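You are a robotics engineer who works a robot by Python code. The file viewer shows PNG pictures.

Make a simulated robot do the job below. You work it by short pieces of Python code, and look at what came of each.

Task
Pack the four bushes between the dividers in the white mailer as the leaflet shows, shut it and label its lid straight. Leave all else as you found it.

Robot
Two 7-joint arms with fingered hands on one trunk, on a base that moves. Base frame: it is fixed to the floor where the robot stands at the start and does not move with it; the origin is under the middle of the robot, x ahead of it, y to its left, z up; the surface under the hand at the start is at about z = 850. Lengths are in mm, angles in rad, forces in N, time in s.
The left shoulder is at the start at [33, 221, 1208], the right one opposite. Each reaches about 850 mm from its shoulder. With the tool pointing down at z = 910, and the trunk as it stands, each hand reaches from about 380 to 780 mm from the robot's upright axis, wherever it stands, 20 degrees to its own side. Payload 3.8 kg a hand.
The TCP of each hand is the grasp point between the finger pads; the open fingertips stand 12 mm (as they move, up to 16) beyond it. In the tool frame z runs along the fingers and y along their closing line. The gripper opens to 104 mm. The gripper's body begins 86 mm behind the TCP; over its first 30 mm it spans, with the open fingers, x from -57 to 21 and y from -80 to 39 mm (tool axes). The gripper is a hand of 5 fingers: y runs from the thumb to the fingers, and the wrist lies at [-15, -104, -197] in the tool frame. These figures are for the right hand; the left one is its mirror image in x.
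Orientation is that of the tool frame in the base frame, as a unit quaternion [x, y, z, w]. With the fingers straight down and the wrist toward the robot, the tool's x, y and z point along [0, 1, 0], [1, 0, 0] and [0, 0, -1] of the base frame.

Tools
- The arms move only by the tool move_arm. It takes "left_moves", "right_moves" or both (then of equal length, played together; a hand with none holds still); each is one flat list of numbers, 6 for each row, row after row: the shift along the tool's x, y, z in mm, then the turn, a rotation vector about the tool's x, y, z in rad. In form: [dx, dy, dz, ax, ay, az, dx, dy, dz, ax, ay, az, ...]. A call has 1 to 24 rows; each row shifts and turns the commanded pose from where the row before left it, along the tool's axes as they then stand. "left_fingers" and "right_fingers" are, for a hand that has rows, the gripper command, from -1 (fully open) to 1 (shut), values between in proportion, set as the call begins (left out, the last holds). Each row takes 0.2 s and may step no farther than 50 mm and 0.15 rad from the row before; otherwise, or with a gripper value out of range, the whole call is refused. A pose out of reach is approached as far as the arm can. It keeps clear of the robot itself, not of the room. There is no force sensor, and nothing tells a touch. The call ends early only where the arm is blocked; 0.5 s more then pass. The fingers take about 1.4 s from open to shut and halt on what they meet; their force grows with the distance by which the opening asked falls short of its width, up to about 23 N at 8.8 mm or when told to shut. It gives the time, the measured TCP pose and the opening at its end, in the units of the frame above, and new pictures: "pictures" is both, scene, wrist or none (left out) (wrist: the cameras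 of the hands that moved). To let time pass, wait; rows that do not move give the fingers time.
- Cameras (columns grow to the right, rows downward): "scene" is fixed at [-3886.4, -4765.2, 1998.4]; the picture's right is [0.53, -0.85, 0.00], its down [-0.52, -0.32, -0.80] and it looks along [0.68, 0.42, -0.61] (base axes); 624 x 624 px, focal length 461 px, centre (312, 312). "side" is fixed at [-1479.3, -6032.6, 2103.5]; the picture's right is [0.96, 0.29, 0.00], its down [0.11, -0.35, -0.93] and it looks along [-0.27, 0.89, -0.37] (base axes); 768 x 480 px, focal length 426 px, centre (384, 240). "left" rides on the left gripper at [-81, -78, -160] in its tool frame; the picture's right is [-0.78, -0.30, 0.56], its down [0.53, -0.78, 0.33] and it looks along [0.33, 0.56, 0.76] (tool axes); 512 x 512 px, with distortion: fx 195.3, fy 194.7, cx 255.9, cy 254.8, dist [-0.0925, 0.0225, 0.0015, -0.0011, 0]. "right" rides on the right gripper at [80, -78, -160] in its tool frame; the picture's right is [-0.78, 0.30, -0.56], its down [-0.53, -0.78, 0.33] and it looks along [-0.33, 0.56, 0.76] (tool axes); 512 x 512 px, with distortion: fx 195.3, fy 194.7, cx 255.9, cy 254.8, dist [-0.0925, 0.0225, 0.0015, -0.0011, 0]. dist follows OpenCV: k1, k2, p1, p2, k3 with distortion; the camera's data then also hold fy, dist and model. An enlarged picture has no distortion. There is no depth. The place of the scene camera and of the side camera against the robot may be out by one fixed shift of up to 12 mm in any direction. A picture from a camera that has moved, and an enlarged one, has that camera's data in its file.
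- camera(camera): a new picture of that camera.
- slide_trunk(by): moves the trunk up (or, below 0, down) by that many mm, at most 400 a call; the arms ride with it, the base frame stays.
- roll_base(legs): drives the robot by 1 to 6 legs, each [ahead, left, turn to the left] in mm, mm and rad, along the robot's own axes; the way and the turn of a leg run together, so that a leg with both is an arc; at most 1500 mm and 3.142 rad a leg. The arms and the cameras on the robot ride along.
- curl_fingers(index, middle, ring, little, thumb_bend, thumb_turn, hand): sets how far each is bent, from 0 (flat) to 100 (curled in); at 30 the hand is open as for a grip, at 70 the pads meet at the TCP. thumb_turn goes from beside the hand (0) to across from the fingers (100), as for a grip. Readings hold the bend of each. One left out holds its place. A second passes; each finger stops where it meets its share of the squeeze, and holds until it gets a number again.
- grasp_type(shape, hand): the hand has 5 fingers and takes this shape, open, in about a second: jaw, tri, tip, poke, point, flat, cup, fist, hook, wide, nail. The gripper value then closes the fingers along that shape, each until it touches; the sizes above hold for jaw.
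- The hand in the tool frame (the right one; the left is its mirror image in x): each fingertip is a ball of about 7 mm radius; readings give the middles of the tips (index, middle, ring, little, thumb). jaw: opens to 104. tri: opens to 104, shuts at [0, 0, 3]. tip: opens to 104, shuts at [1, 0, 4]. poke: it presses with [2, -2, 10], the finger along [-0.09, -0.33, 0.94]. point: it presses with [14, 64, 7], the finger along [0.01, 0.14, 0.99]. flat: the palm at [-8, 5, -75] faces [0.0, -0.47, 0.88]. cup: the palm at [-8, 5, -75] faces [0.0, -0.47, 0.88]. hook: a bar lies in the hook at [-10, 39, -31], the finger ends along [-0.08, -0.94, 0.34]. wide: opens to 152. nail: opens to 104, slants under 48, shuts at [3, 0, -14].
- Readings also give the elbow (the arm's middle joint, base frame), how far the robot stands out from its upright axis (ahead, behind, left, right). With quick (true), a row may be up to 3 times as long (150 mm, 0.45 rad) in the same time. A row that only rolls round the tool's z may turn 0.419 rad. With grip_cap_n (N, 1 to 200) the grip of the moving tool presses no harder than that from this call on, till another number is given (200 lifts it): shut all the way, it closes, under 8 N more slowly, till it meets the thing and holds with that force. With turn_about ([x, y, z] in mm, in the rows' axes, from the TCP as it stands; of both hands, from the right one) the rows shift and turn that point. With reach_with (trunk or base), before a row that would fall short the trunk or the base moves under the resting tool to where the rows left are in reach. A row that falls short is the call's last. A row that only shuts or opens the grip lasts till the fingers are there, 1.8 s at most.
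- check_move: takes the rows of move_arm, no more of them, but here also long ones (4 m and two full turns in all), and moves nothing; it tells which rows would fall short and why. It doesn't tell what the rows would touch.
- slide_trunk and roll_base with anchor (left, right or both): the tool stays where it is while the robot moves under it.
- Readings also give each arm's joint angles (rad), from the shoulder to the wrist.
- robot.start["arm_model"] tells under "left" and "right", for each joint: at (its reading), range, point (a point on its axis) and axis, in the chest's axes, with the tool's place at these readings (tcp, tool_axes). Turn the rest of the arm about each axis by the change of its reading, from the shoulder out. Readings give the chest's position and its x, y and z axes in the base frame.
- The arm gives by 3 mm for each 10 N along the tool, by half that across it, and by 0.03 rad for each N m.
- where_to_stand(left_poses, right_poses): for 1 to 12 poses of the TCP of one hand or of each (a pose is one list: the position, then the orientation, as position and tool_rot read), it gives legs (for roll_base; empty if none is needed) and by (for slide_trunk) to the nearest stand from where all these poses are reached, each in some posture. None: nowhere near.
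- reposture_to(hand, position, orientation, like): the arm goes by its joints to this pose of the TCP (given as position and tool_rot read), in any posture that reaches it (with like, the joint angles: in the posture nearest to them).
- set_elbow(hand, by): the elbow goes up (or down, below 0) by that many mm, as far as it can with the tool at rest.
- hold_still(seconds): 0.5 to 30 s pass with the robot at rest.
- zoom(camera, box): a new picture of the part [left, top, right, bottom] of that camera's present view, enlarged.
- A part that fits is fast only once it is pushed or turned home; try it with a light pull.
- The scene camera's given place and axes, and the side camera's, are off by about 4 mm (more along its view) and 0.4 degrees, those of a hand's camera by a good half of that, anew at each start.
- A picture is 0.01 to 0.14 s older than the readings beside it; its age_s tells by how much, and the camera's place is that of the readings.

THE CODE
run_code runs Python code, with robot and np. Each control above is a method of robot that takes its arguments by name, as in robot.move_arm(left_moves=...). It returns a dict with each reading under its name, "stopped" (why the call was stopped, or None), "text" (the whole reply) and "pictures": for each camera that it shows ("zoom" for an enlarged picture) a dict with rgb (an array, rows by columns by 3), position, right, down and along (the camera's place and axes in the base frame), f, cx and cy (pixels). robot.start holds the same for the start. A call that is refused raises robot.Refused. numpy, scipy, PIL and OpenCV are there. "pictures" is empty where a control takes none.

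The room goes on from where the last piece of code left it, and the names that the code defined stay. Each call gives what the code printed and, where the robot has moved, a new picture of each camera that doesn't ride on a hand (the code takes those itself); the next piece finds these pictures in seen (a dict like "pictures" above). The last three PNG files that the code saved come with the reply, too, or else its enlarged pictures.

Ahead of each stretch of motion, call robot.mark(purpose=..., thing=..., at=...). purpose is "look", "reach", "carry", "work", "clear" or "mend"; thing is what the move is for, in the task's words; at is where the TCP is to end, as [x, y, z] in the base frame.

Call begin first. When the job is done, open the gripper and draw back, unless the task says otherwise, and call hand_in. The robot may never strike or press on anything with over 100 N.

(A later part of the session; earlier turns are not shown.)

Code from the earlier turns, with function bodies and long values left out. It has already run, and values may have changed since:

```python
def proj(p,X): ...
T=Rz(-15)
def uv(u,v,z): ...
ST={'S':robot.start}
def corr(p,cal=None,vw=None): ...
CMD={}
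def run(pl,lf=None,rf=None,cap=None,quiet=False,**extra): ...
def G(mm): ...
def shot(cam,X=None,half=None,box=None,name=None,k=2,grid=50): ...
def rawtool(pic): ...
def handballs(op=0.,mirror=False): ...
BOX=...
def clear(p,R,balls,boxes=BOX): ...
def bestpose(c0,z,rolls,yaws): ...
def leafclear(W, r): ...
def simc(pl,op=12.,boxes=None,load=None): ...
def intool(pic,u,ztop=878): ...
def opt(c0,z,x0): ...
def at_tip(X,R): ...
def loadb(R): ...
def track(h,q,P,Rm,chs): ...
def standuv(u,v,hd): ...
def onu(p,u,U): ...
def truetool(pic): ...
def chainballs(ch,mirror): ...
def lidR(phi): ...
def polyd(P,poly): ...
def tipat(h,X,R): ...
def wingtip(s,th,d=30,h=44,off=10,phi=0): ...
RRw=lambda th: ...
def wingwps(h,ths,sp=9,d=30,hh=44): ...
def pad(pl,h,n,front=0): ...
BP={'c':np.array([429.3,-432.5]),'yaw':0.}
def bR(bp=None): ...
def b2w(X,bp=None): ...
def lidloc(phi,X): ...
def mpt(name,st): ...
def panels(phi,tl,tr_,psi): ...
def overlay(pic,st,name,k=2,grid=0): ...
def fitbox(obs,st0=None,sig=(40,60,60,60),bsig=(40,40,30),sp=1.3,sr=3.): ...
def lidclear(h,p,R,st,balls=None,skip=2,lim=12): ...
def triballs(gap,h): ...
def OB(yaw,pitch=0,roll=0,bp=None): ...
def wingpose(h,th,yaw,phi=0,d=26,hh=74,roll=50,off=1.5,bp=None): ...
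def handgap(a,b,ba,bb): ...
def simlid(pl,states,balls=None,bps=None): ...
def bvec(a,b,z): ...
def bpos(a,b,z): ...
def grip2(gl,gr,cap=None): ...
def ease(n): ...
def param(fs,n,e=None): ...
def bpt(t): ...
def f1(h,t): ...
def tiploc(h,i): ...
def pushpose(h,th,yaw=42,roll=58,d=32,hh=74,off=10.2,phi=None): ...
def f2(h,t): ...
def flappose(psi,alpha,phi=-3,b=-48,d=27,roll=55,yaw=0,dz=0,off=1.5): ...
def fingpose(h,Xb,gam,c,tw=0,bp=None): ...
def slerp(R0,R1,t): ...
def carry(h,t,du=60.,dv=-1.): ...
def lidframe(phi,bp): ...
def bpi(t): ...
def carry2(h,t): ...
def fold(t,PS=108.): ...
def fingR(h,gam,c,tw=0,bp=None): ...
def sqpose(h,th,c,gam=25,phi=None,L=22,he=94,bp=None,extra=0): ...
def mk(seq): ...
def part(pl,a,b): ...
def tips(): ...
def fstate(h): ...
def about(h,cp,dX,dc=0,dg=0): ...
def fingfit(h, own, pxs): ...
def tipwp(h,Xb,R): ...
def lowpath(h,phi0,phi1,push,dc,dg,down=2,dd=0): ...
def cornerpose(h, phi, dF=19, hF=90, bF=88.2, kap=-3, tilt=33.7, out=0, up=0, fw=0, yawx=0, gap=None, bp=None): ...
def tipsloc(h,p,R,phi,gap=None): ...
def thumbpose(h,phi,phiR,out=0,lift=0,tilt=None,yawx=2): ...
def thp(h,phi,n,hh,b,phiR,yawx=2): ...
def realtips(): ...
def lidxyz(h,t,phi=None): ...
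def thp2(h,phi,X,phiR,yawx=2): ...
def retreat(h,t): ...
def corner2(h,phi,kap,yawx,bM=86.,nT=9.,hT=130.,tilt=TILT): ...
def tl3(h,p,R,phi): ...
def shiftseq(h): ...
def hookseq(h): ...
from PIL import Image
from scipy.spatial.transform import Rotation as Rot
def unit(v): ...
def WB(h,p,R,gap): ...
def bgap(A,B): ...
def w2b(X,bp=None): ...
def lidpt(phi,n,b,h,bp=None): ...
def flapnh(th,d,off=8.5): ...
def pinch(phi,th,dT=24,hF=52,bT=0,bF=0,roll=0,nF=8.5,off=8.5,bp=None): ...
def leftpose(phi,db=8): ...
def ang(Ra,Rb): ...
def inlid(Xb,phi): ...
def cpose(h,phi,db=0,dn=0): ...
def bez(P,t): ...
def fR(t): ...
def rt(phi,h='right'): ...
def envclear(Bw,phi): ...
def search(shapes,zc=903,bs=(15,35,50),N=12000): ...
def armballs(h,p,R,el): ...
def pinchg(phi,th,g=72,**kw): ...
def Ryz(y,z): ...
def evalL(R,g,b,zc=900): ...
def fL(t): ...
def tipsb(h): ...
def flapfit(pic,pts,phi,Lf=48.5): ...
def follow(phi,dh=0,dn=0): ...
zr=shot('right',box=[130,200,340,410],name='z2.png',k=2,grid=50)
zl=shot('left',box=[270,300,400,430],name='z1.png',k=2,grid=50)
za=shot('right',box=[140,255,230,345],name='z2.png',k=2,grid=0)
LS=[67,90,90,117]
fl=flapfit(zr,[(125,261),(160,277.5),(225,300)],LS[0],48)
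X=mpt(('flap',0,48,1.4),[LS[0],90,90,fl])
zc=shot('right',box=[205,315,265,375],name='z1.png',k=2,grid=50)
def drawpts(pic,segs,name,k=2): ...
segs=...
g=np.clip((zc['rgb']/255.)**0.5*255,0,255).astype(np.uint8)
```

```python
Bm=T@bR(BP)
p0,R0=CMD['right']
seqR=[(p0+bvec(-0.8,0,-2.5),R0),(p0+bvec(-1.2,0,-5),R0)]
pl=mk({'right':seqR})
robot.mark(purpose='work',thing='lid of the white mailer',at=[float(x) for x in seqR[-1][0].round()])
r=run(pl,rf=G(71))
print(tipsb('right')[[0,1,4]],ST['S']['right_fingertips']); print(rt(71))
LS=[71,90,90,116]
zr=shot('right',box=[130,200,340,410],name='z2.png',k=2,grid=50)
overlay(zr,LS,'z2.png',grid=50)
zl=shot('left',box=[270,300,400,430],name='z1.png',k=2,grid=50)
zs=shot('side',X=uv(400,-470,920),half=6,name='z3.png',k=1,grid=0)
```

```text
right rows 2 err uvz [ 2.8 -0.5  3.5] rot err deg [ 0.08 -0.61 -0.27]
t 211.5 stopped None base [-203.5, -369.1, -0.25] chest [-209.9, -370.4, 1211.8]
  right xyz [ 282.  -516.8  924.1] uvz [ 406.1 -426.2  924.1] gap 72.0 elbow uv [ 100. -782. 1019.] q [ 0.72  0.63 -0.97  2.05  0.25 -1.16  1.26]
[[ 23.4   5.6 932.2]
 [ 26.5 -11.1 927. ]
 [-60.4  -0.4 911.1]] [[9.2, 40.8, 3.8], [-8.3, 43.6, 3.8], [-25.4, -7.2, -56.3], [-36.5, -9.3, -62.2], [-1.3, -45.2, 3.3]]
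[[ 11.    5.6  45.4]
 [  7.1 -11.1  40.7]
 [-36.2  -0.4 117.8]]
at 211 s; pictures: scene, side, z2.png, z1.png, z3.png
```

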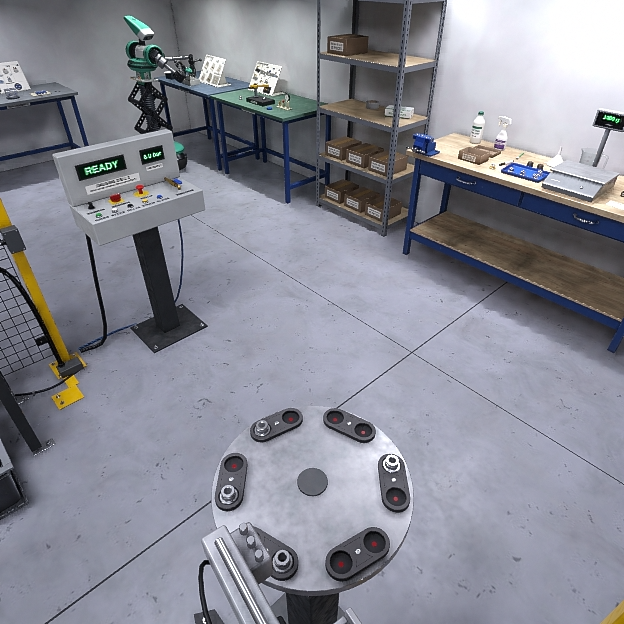

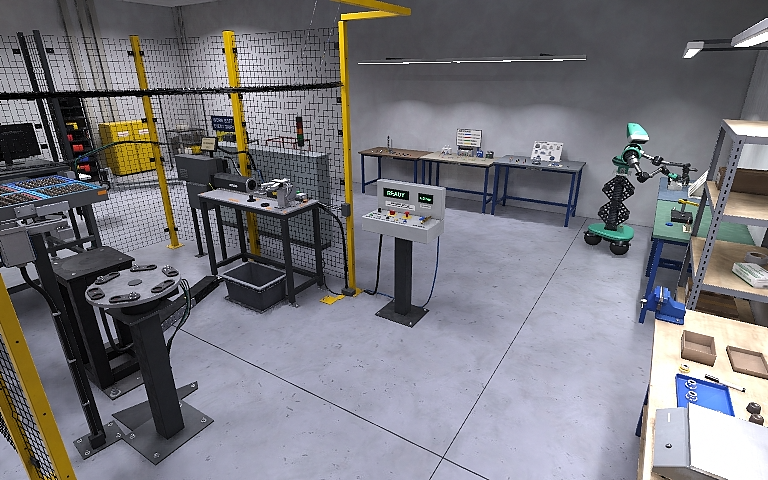

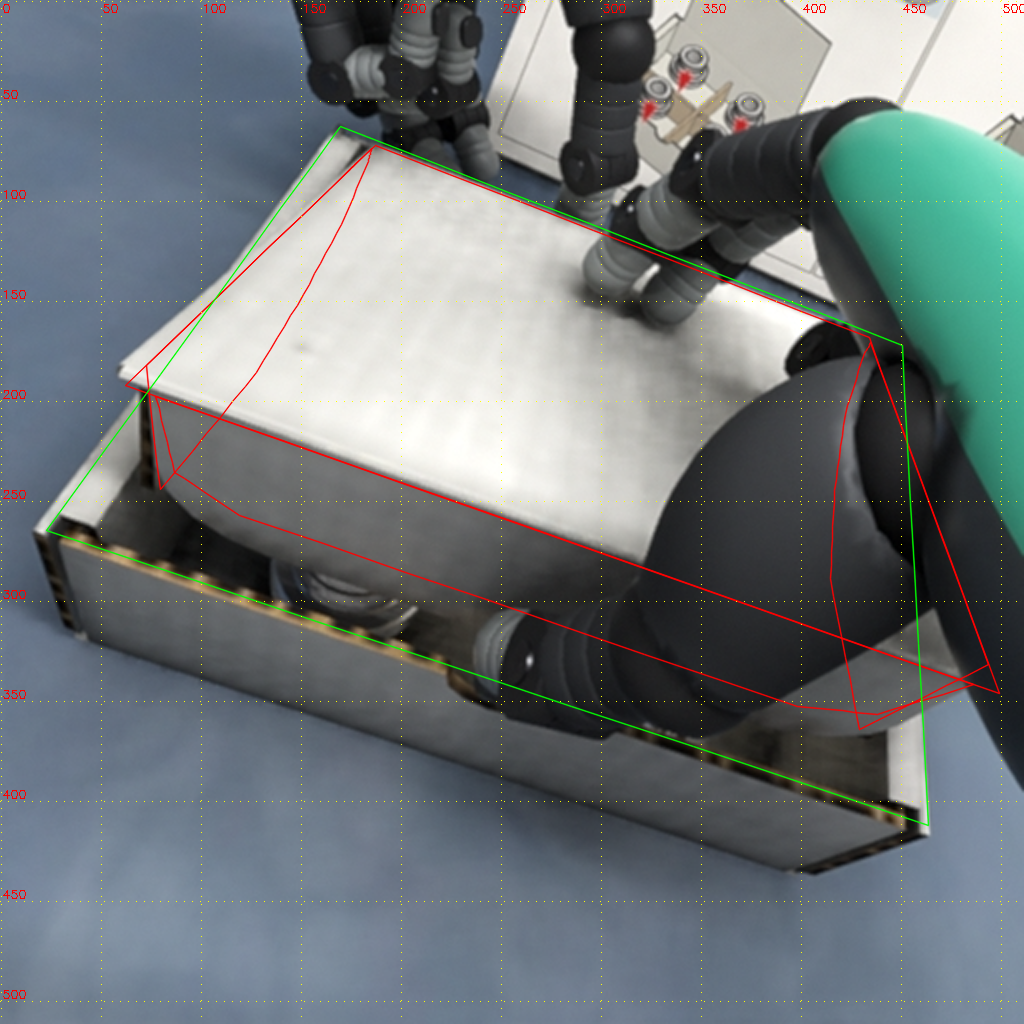

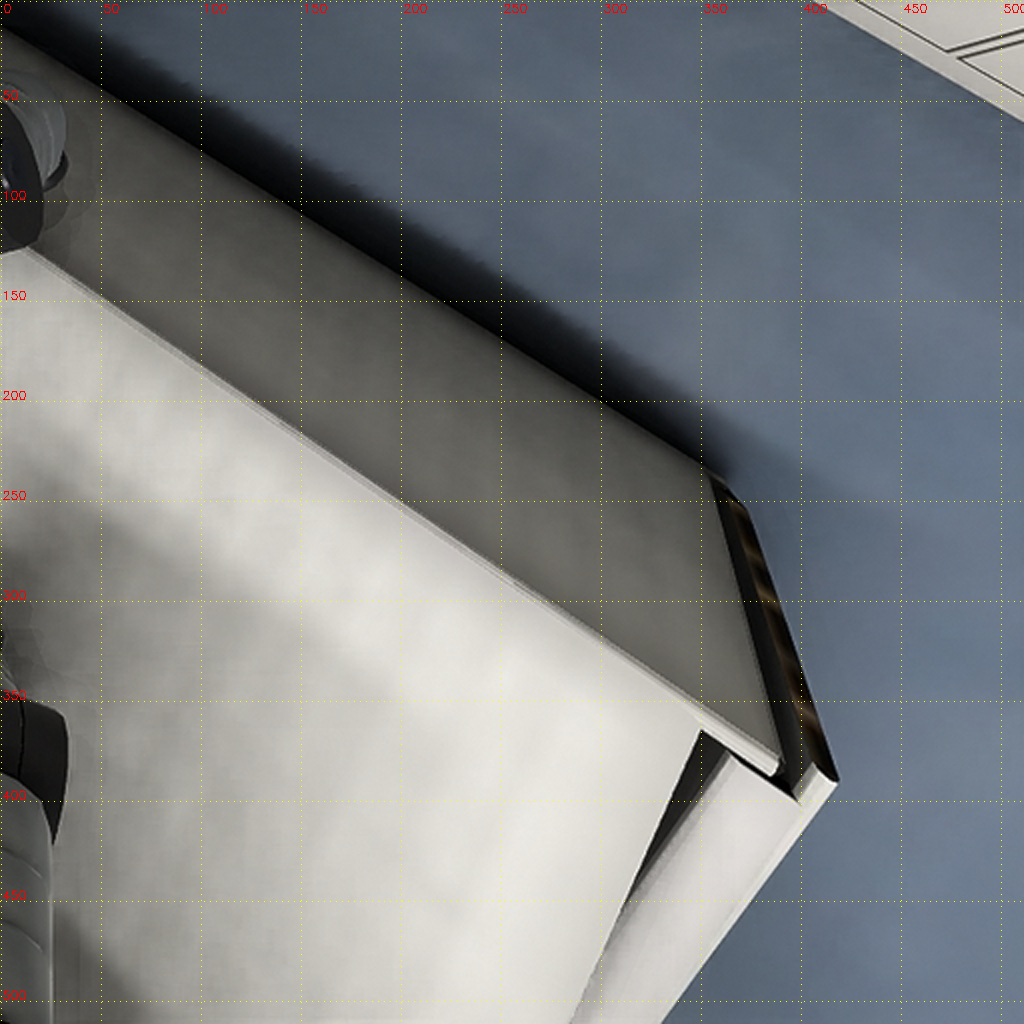

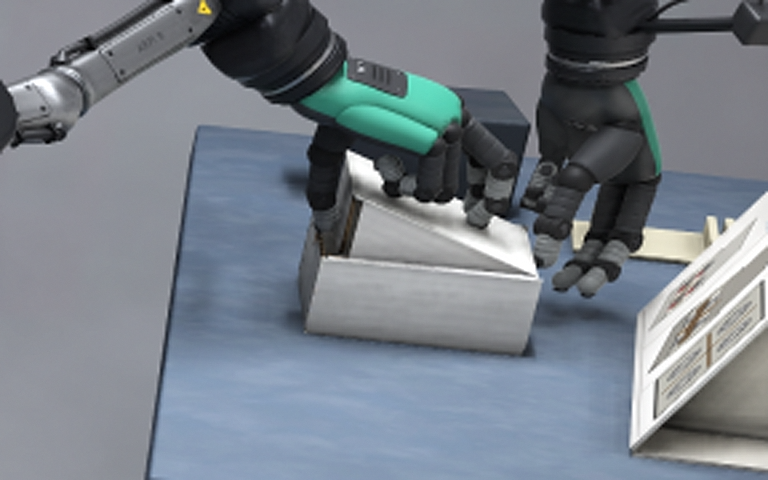

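```python
fitbox(obs=[(zr,(17,264),'oFL'),(zr,(465,417),'oFR'),(zr,(59,186),('lid',78,124)),(zl,(419,390),'oBR'),(zr,(168,64),'oBL')],sig=(40,1,1,1))
Bm=T@bR(BP)
fl=flapfit(zr,[(135,277),(170,291),(230,311)],LS[0],48); X=mpt(('flap',0,48,1.4),[LS[0],90,90,fl]); print(fl,X.round(1))
p0,R0=CMD['right']
def rotb(deg): return Rot.from_rotvec(Bm[:,1]*np.radians(deg)).as_matrix()   # + lowers the far side
th=p0+R0@np.array([-1,-45,3.3])
Q=rotb(2.4); p1=th+Q@(p0-th)+bvec(-0.5,0,0); R1=Q@R0
print('finger moves',w2b(p1+R1@np.array([-8.3,43.6,3.8]))-w2b(p0+R0@np.array([-8.3,43.6,3.8])))
pl=mk({'right':[(p1,R1)]})
robot.mark(purpose='work',thing='lid of the white mailer',at=[float(x) for x in p1.round()])
r=run(pl)
print(tipsb('right')[[0,1,4]],ST['S']['right_fingertips']); print(rt(73))
LS=[73,90,90,114]
zr=shot('right',box=[130,200,340,410],name='z2.png',k=2,grid=50)
overlay(zr,LS,'z2.png',grid=50)
zs=shot('side',X=uv(400,-470,920),half=6,name='z3.png',k=1,grid=0)
```

```text
res [0.8 0.6 0.  0.5 0.5]
box [ 423.2 -423.1    1.8] phi,wL,wR,flap [ 69.7  90.   90.  116. ] [[-1.0, 0.8, 0.0, -0.5, -0.6, 0.8], [0.4, -0.2, 1.4, 1.1, 0.3, -0.1]]
112.0 [-53.6   0.  902. ]
finger moves [ 0.04329012  0.         -3.65826226]
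right rows 1 err uvz [ 2.4 -0.9  5.4] rot err deg [-0.1  -1.4  -0.15]
t 212.2 stopped None base [-203.5, -369.1, -0.25] chest [-209.8, -370.0, 1210.4]
  right xyz [ 281.5 -517.1  924.1] uvz [ 405.7 -426.6  924.1] gap 71.7 elbow uv [ 103. -780. 1020.] q [ 0.73  0.63 -0.97  2.04  0.29 -1.18  1.25]
[[ 21.8   4.9 931. ]
 [ 27.1 -11.4 927. ]
 [-60.2   0.6 913.6]] [[8.9, 39.6, 3.5], [-7.9, 44.7, 2.9], [-24.5, -7.0, -57.1], [-36.1, -8.5, -63.1], [0.7, -44.0, 2.9]]
[[ 11.    4.9  46.1]
 [  8.7 -11.4  39.9]
 [-29.6   0.6 119.5]]
at 212 s; pictures: scene, side, z2.png, z3.png
```

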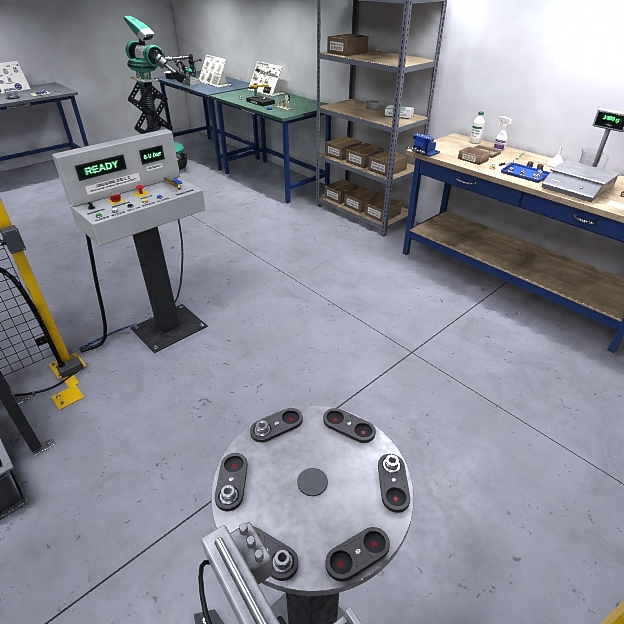

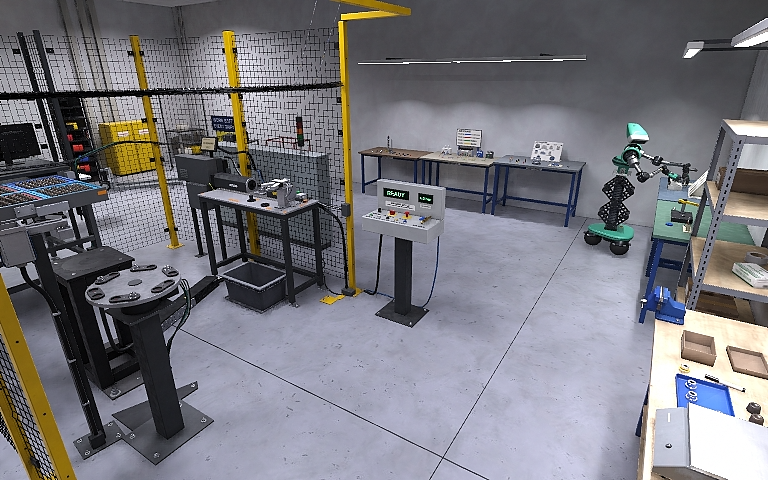

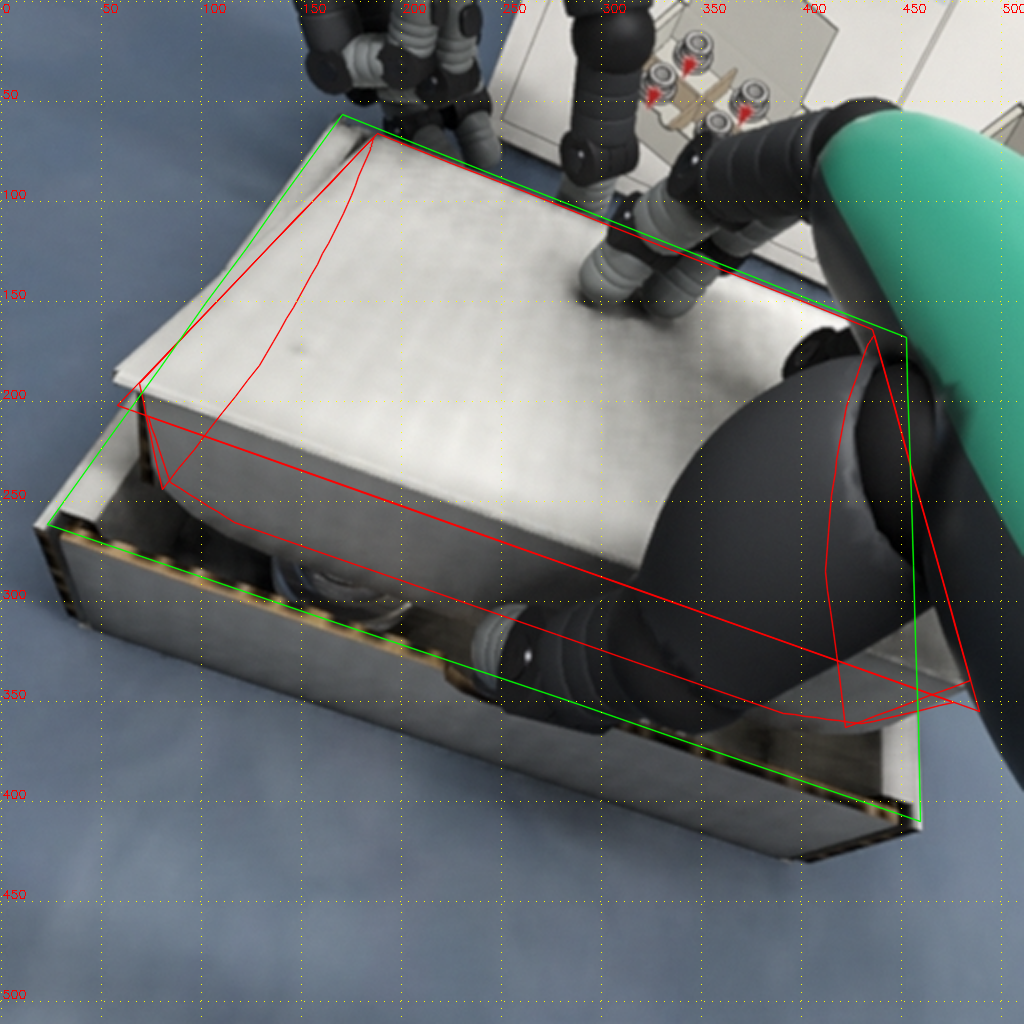

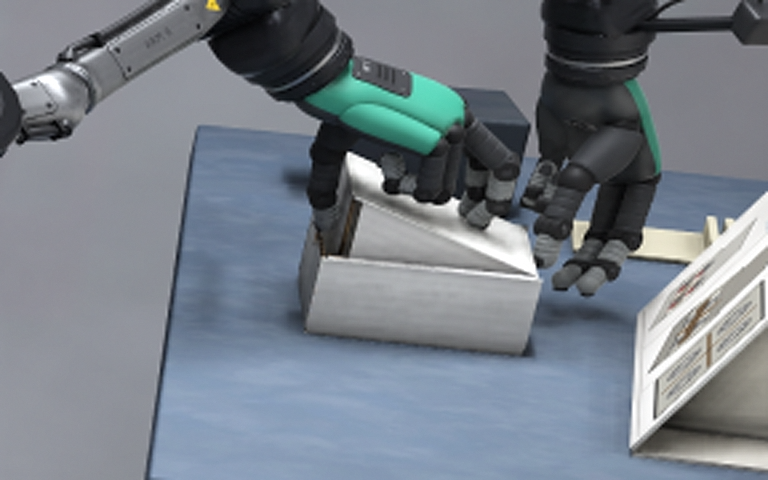

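```python
za=shot('right',box=[140,255,230,345],name='z1.png',k=2,grid=0)
zb=shot('right',box=[250,310,340,400],name='z2.png',k=2,grid=0)
zc=shot('right',box=[205,315,265,375],name='z3.png',k=2,grid=0)
```

```text
at 212 s; pictures: z1.png, z2.png, z3.png
```

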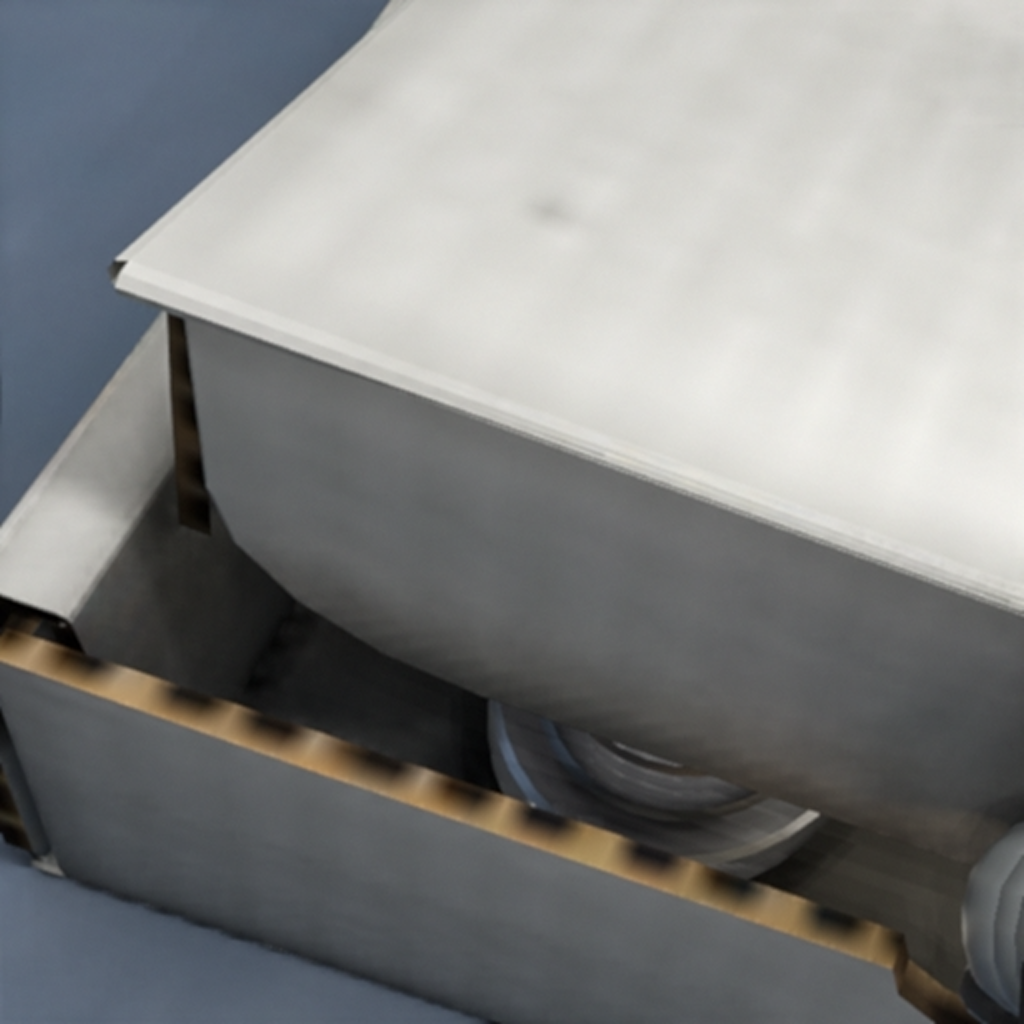

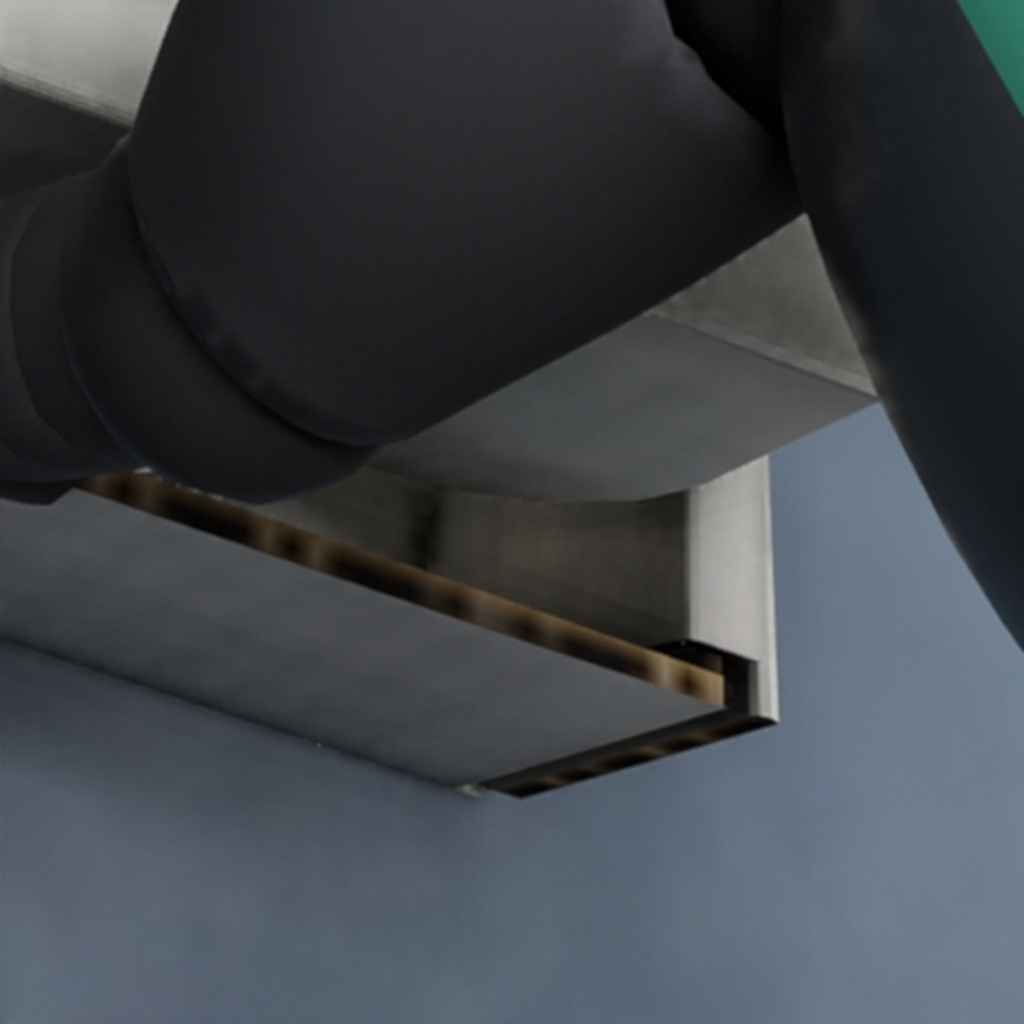

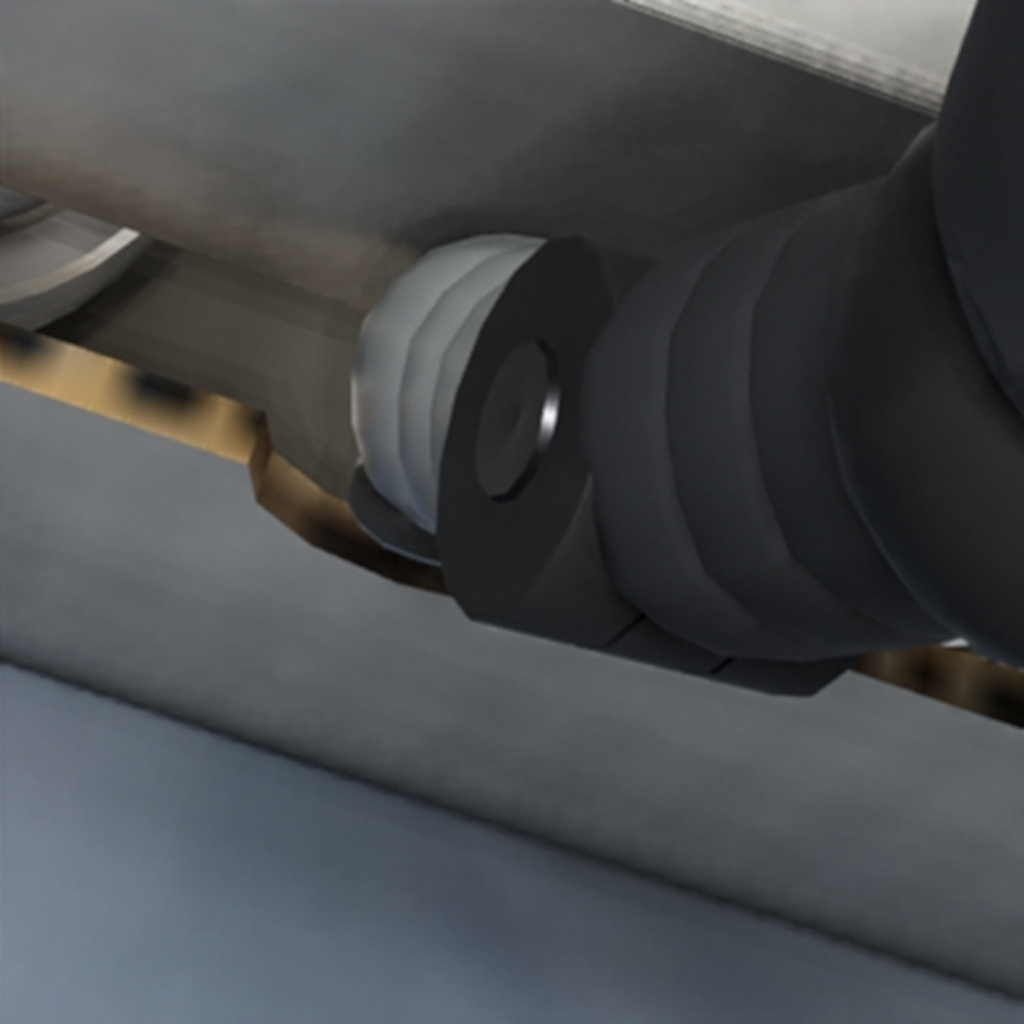

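```python
p0,R0=CMD['right']; Fc=p0+R0@np.array([-8.3,42.5,3.8])
def byfinger(F,R,g): return F-R@np.array([-8.3,g/2+7,3.8]),R
seqR=[byfinger(Fc+bvec(0,0,-0.5),rotb(2.0)@R0,85),byfinger(Fc+bvec(0,0,-2),rotb(3.5)@R0,91)]
print([w2b(p+R@np.array([0,-(g/2+8),3])).round(1) for (p,R),g in zip(seqR,(85,91))])
pl=mk({'right':seqR})
robot.mark(purpose='work',thing='lid of the white mailer',at=[float(x) for x in seqR[-1][0].round()])
r=run(pl,rf=G(91))
print(tipsb('right')[[0,1,4]],ST['S']['right_fingertips']); print(rt(75))
LS=[75,90,90,100]
zr=shot('right',box=[130,200,340,410],name='z2.png',k=2,grid=50)
overlay(zr,LS,'z2.png',grid=50)
zs=shot('side',X=uv(400,-470,920),half=6,name='z3.png',k=1,grid=0)
```

```text
[array([-76.5,   1.4, 909.8]), array([-82.7,   1.6, 910.3])]
right rows 2 err uvz [ 1.7 -0.3  6. ] rot err deg [-0.06 -1.3  -0.33]
t 213.3 stopped None base [-203.4, -369.1, -0.25] chest [-209.3, -369.9, 1210.4]
  right xyz [ 271.4 -513.7  924.4] uvz [ 395.1 -426.   924.4] gap 90.9 elbow uv [ 107. -779. 1020.] q [ 0.74  0.62 -0.96  2.04  0.35 -1.23  1.24]
[[ 23.8   5.1 930.3]
 [ 28.  -10.5 926.3]
 [-80.9   2.2 915.8]] [[8.8, 51.9, 3.5], [-7.2, 56.3, 2.7], [-25.8, -6.4, -56.0], [-36.0, -7.7, -61.7], [0.9, -53.5, 2.6]]
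[[ 12.4   5.1  43.6]
 [  9.6 -10.5  38.5]
 [-28.6   2.2 140.9]]
at 213 s; pictures: scene, side, z2.png, z3.png
```

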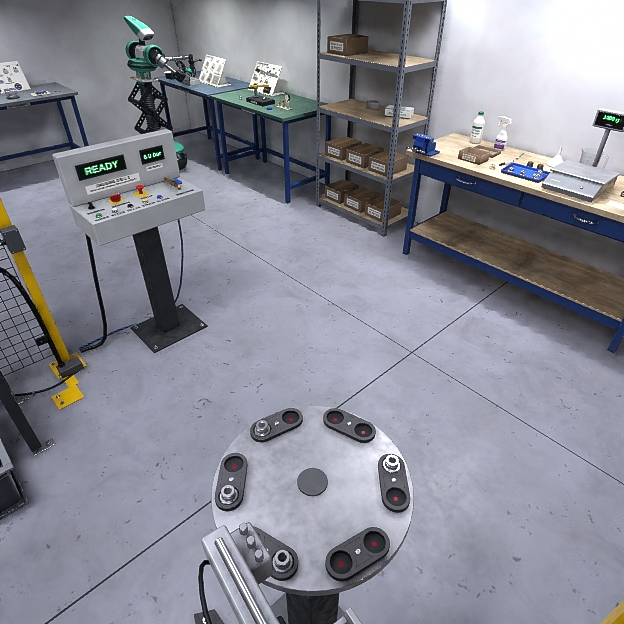

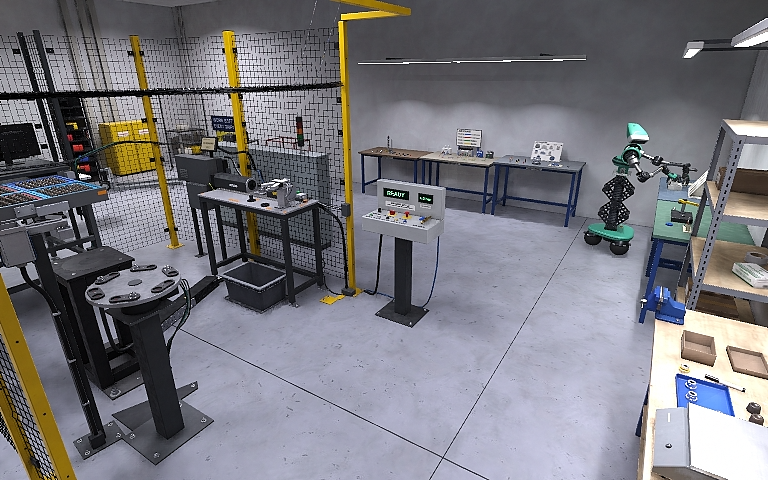

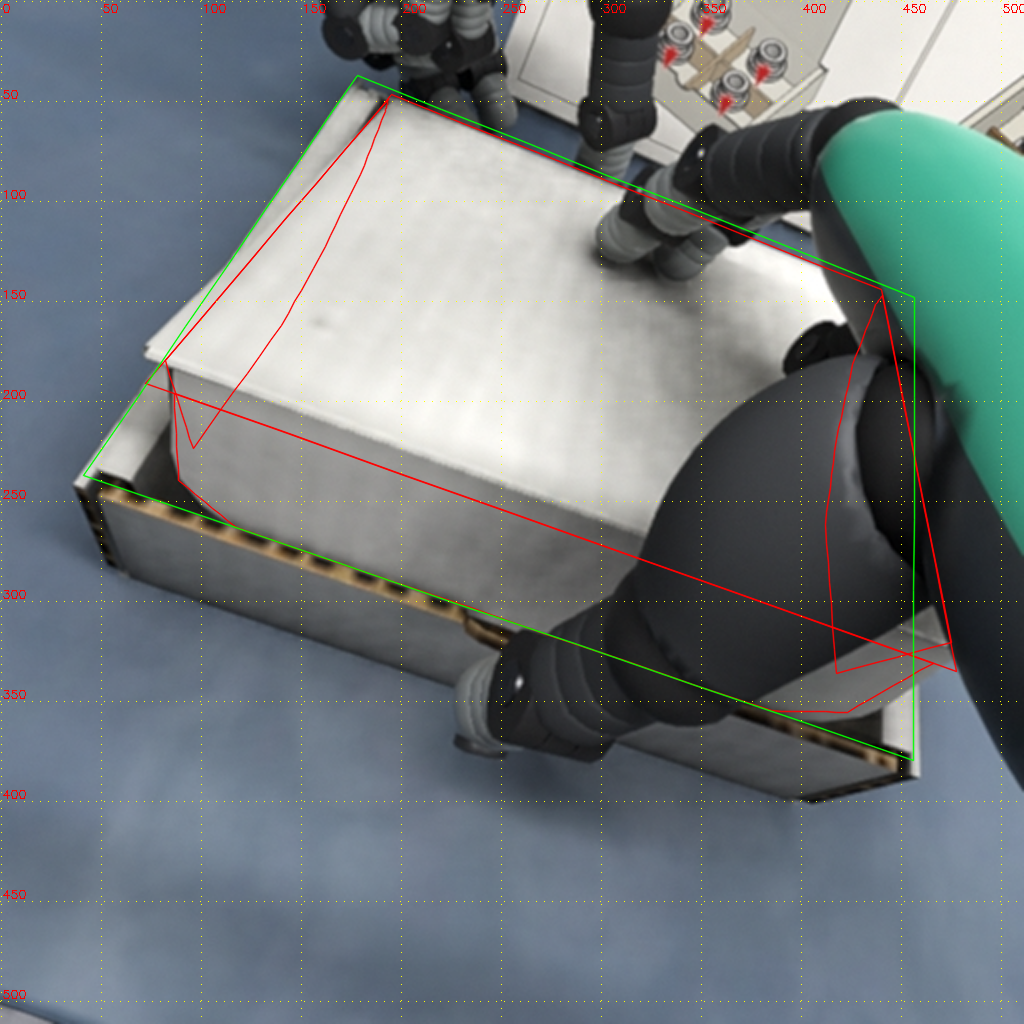

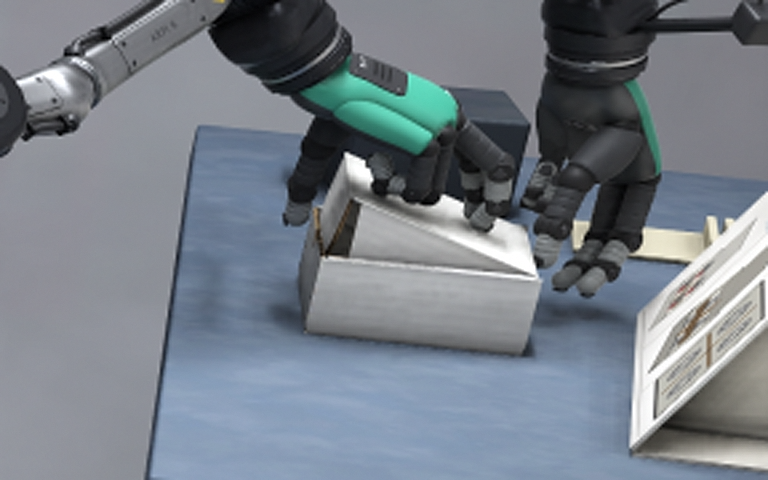

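```python
p0,R0=CMD['right']
seqR=[(p0+bvec(-0.5,0,-3),R0),(p0+bvec(-1,0,-6),R0)]
pl=mk({'right':seqR})
robot.mark(purpose='work',thing='lid of the white mailer',at=[float(x) for x in seqR[-1][0].round()])
r=run(pl)
print(tipsb('right')[[0,1,4]],ST['S']['right_fingertips']); print(rt(75))
LS=[75,90,90,100]
zr=shot('right',box=[130,200,340,410],name='z2.png',k=2,grid=50)
overlay(zr,LS,'z2.png',grid=50)
zs=shot('side',X=uv(400,-470,920),half=6,name='z3.png',k=1,grid=0)
```

```text
right rows 2 err uvz [ 2.4 -0.9  6.4] rot err deg [-0.12 -1.6  -0.06]
t 214.2 stopped None base [-203.5, -369.2, -0.25] chest [-209.1, -370.5, 1210.3]
  right xyz [ 271.  -514.2  918.8] uvz [ 394.9 -426.5  918.8] gap 92.5 elbow uv [ 107. -785. 1021.] q [ 0.75  0.63 -0.98  2.04  0.35 -1.21  1.26]
[[ 25.    5.5 925. ]
 [ 26.7 -11.5 919.2]
 [-80.9   1.6 908.9]] [[9.5, 53.4, 3.9], [-8.5, 55.0, 4.0], [-25.2, -6.9, -54.2], [-37.8, -8.2, -61.6], [0.7, -53.4, 3.7]]
[[  7.6   5.5  41.1]
 [  2.4 -11.5  38. ]
 [-35.4   1.6 139.1]]
at 214 s; pictures: scene, side, z2.png, z3.png
```

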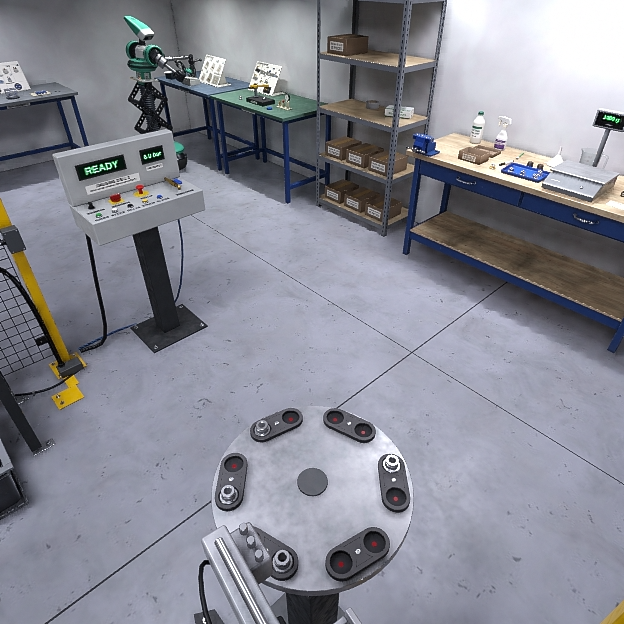

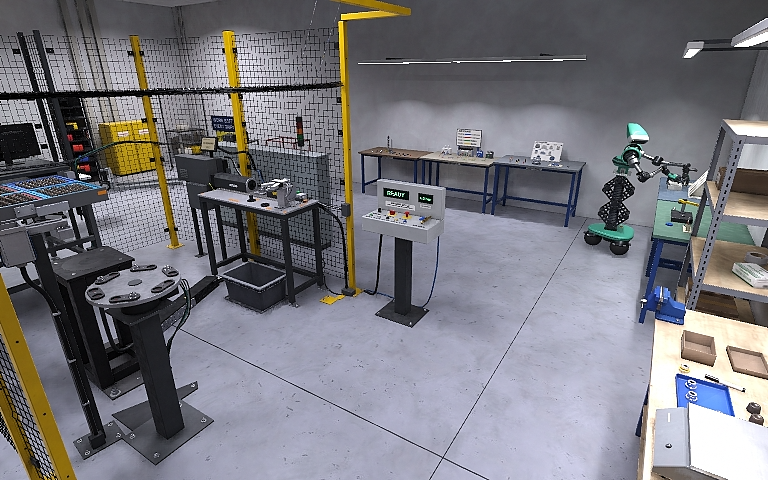

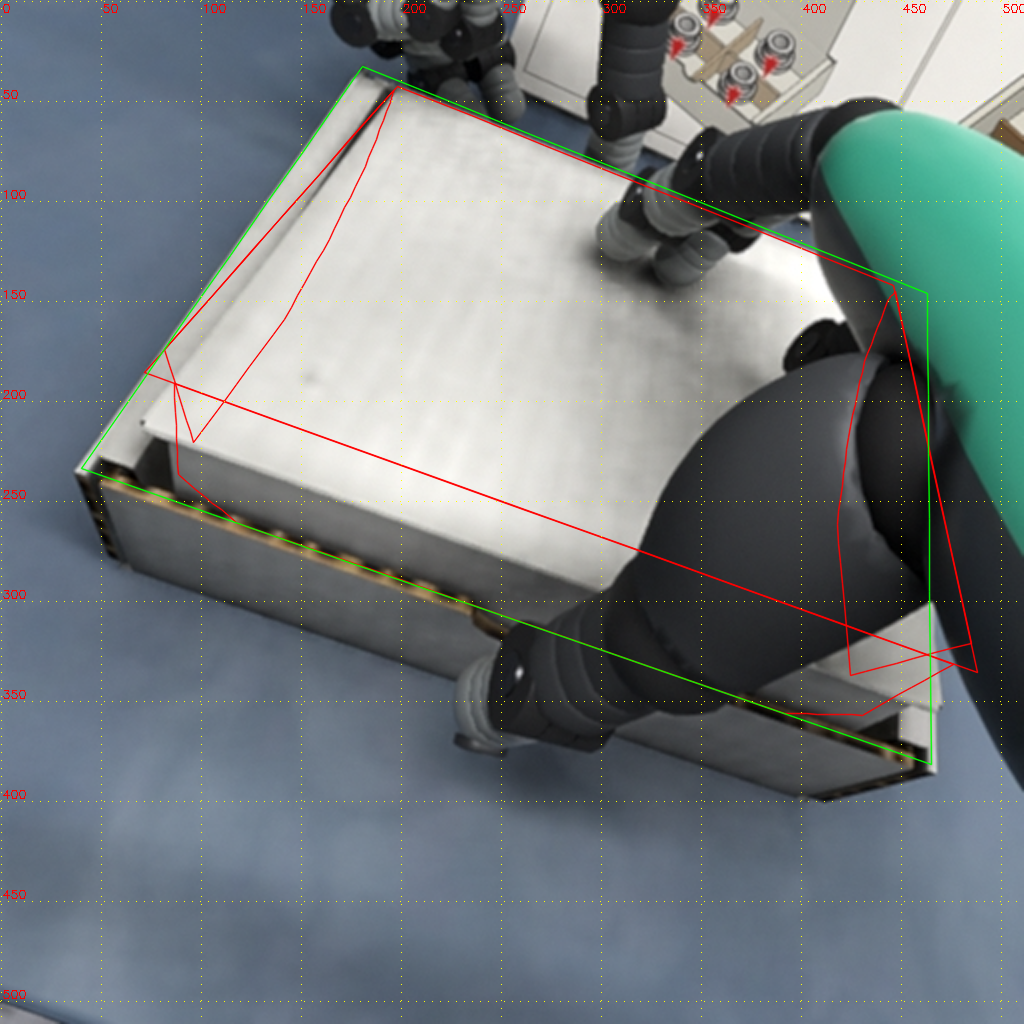

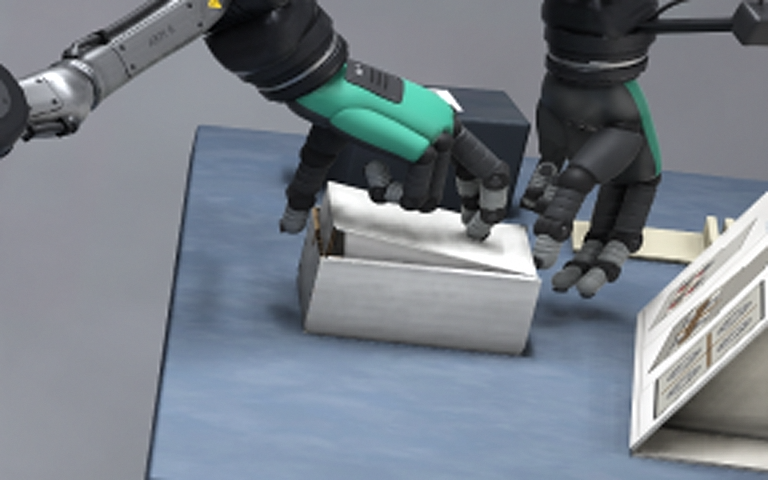

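```python
p0,R0=CMD['right']
seqR=[(p0+bvec(-0.5,0,-4),R0),(p0+bvec(-1,0,-8),R0)]
pl=mk({'right':seqR})
robot.mark(purpose='work',thing='lid of the white mailer',at=[float(x) for x in seqR[-1][0].round()])
r=run(pl)
print(tipsb('right')[[0,1,4]],ST['S']['right_fingertips']); print(rt(90))
LS=[90,90,90,90]
zr=shot('right',box=[130,200,340,410],name='z2.png',k=2,grid=50)
zl=shot('left',box=[150,270,392,512],name='z1.png',k=2,grid=50)
zs=shot('side',X=uv(400,-470,920),half=6,name='z3.png',k=1,grid=0)
```

```text
right rows 2 err uvz [ 2.4 -1.3  8.3] rot err deg [-0.23 -1.91 -0.28]
t 215.1 stopped None base [-203.5, -369.2, -0.25] chest [-211.5, -370.6, 1212.1]
  right xyz [ 269.9 -514.4  912.7] uvz [ 393.8 -427.   912.7] gap 90.4 elbow uv [ 102. -781. 1020.] q [ 0.74  0.63 -0.99  2.03  0.33 -1.2   1.26]
[[ 24.    4.9 919.1]
 [ 23.2 -13.1 913.4]
 [-81.8   1.3 902.5]] [[9.5, 53.4, 3.9], [-9.4, 52.7, 3.3], [-25.2, -6.9, -54.2], [-37.8, -8.2, -61.6], [0.7, -53.4, 3.7]]
[[ 12.1   4.9  38.7]
 [  6.4 -13.1  39.5]
 [ -4.5   1.3 144.5]]
at 215 s; pictures: scene, side, z2.png, z1.png, z3.png
```

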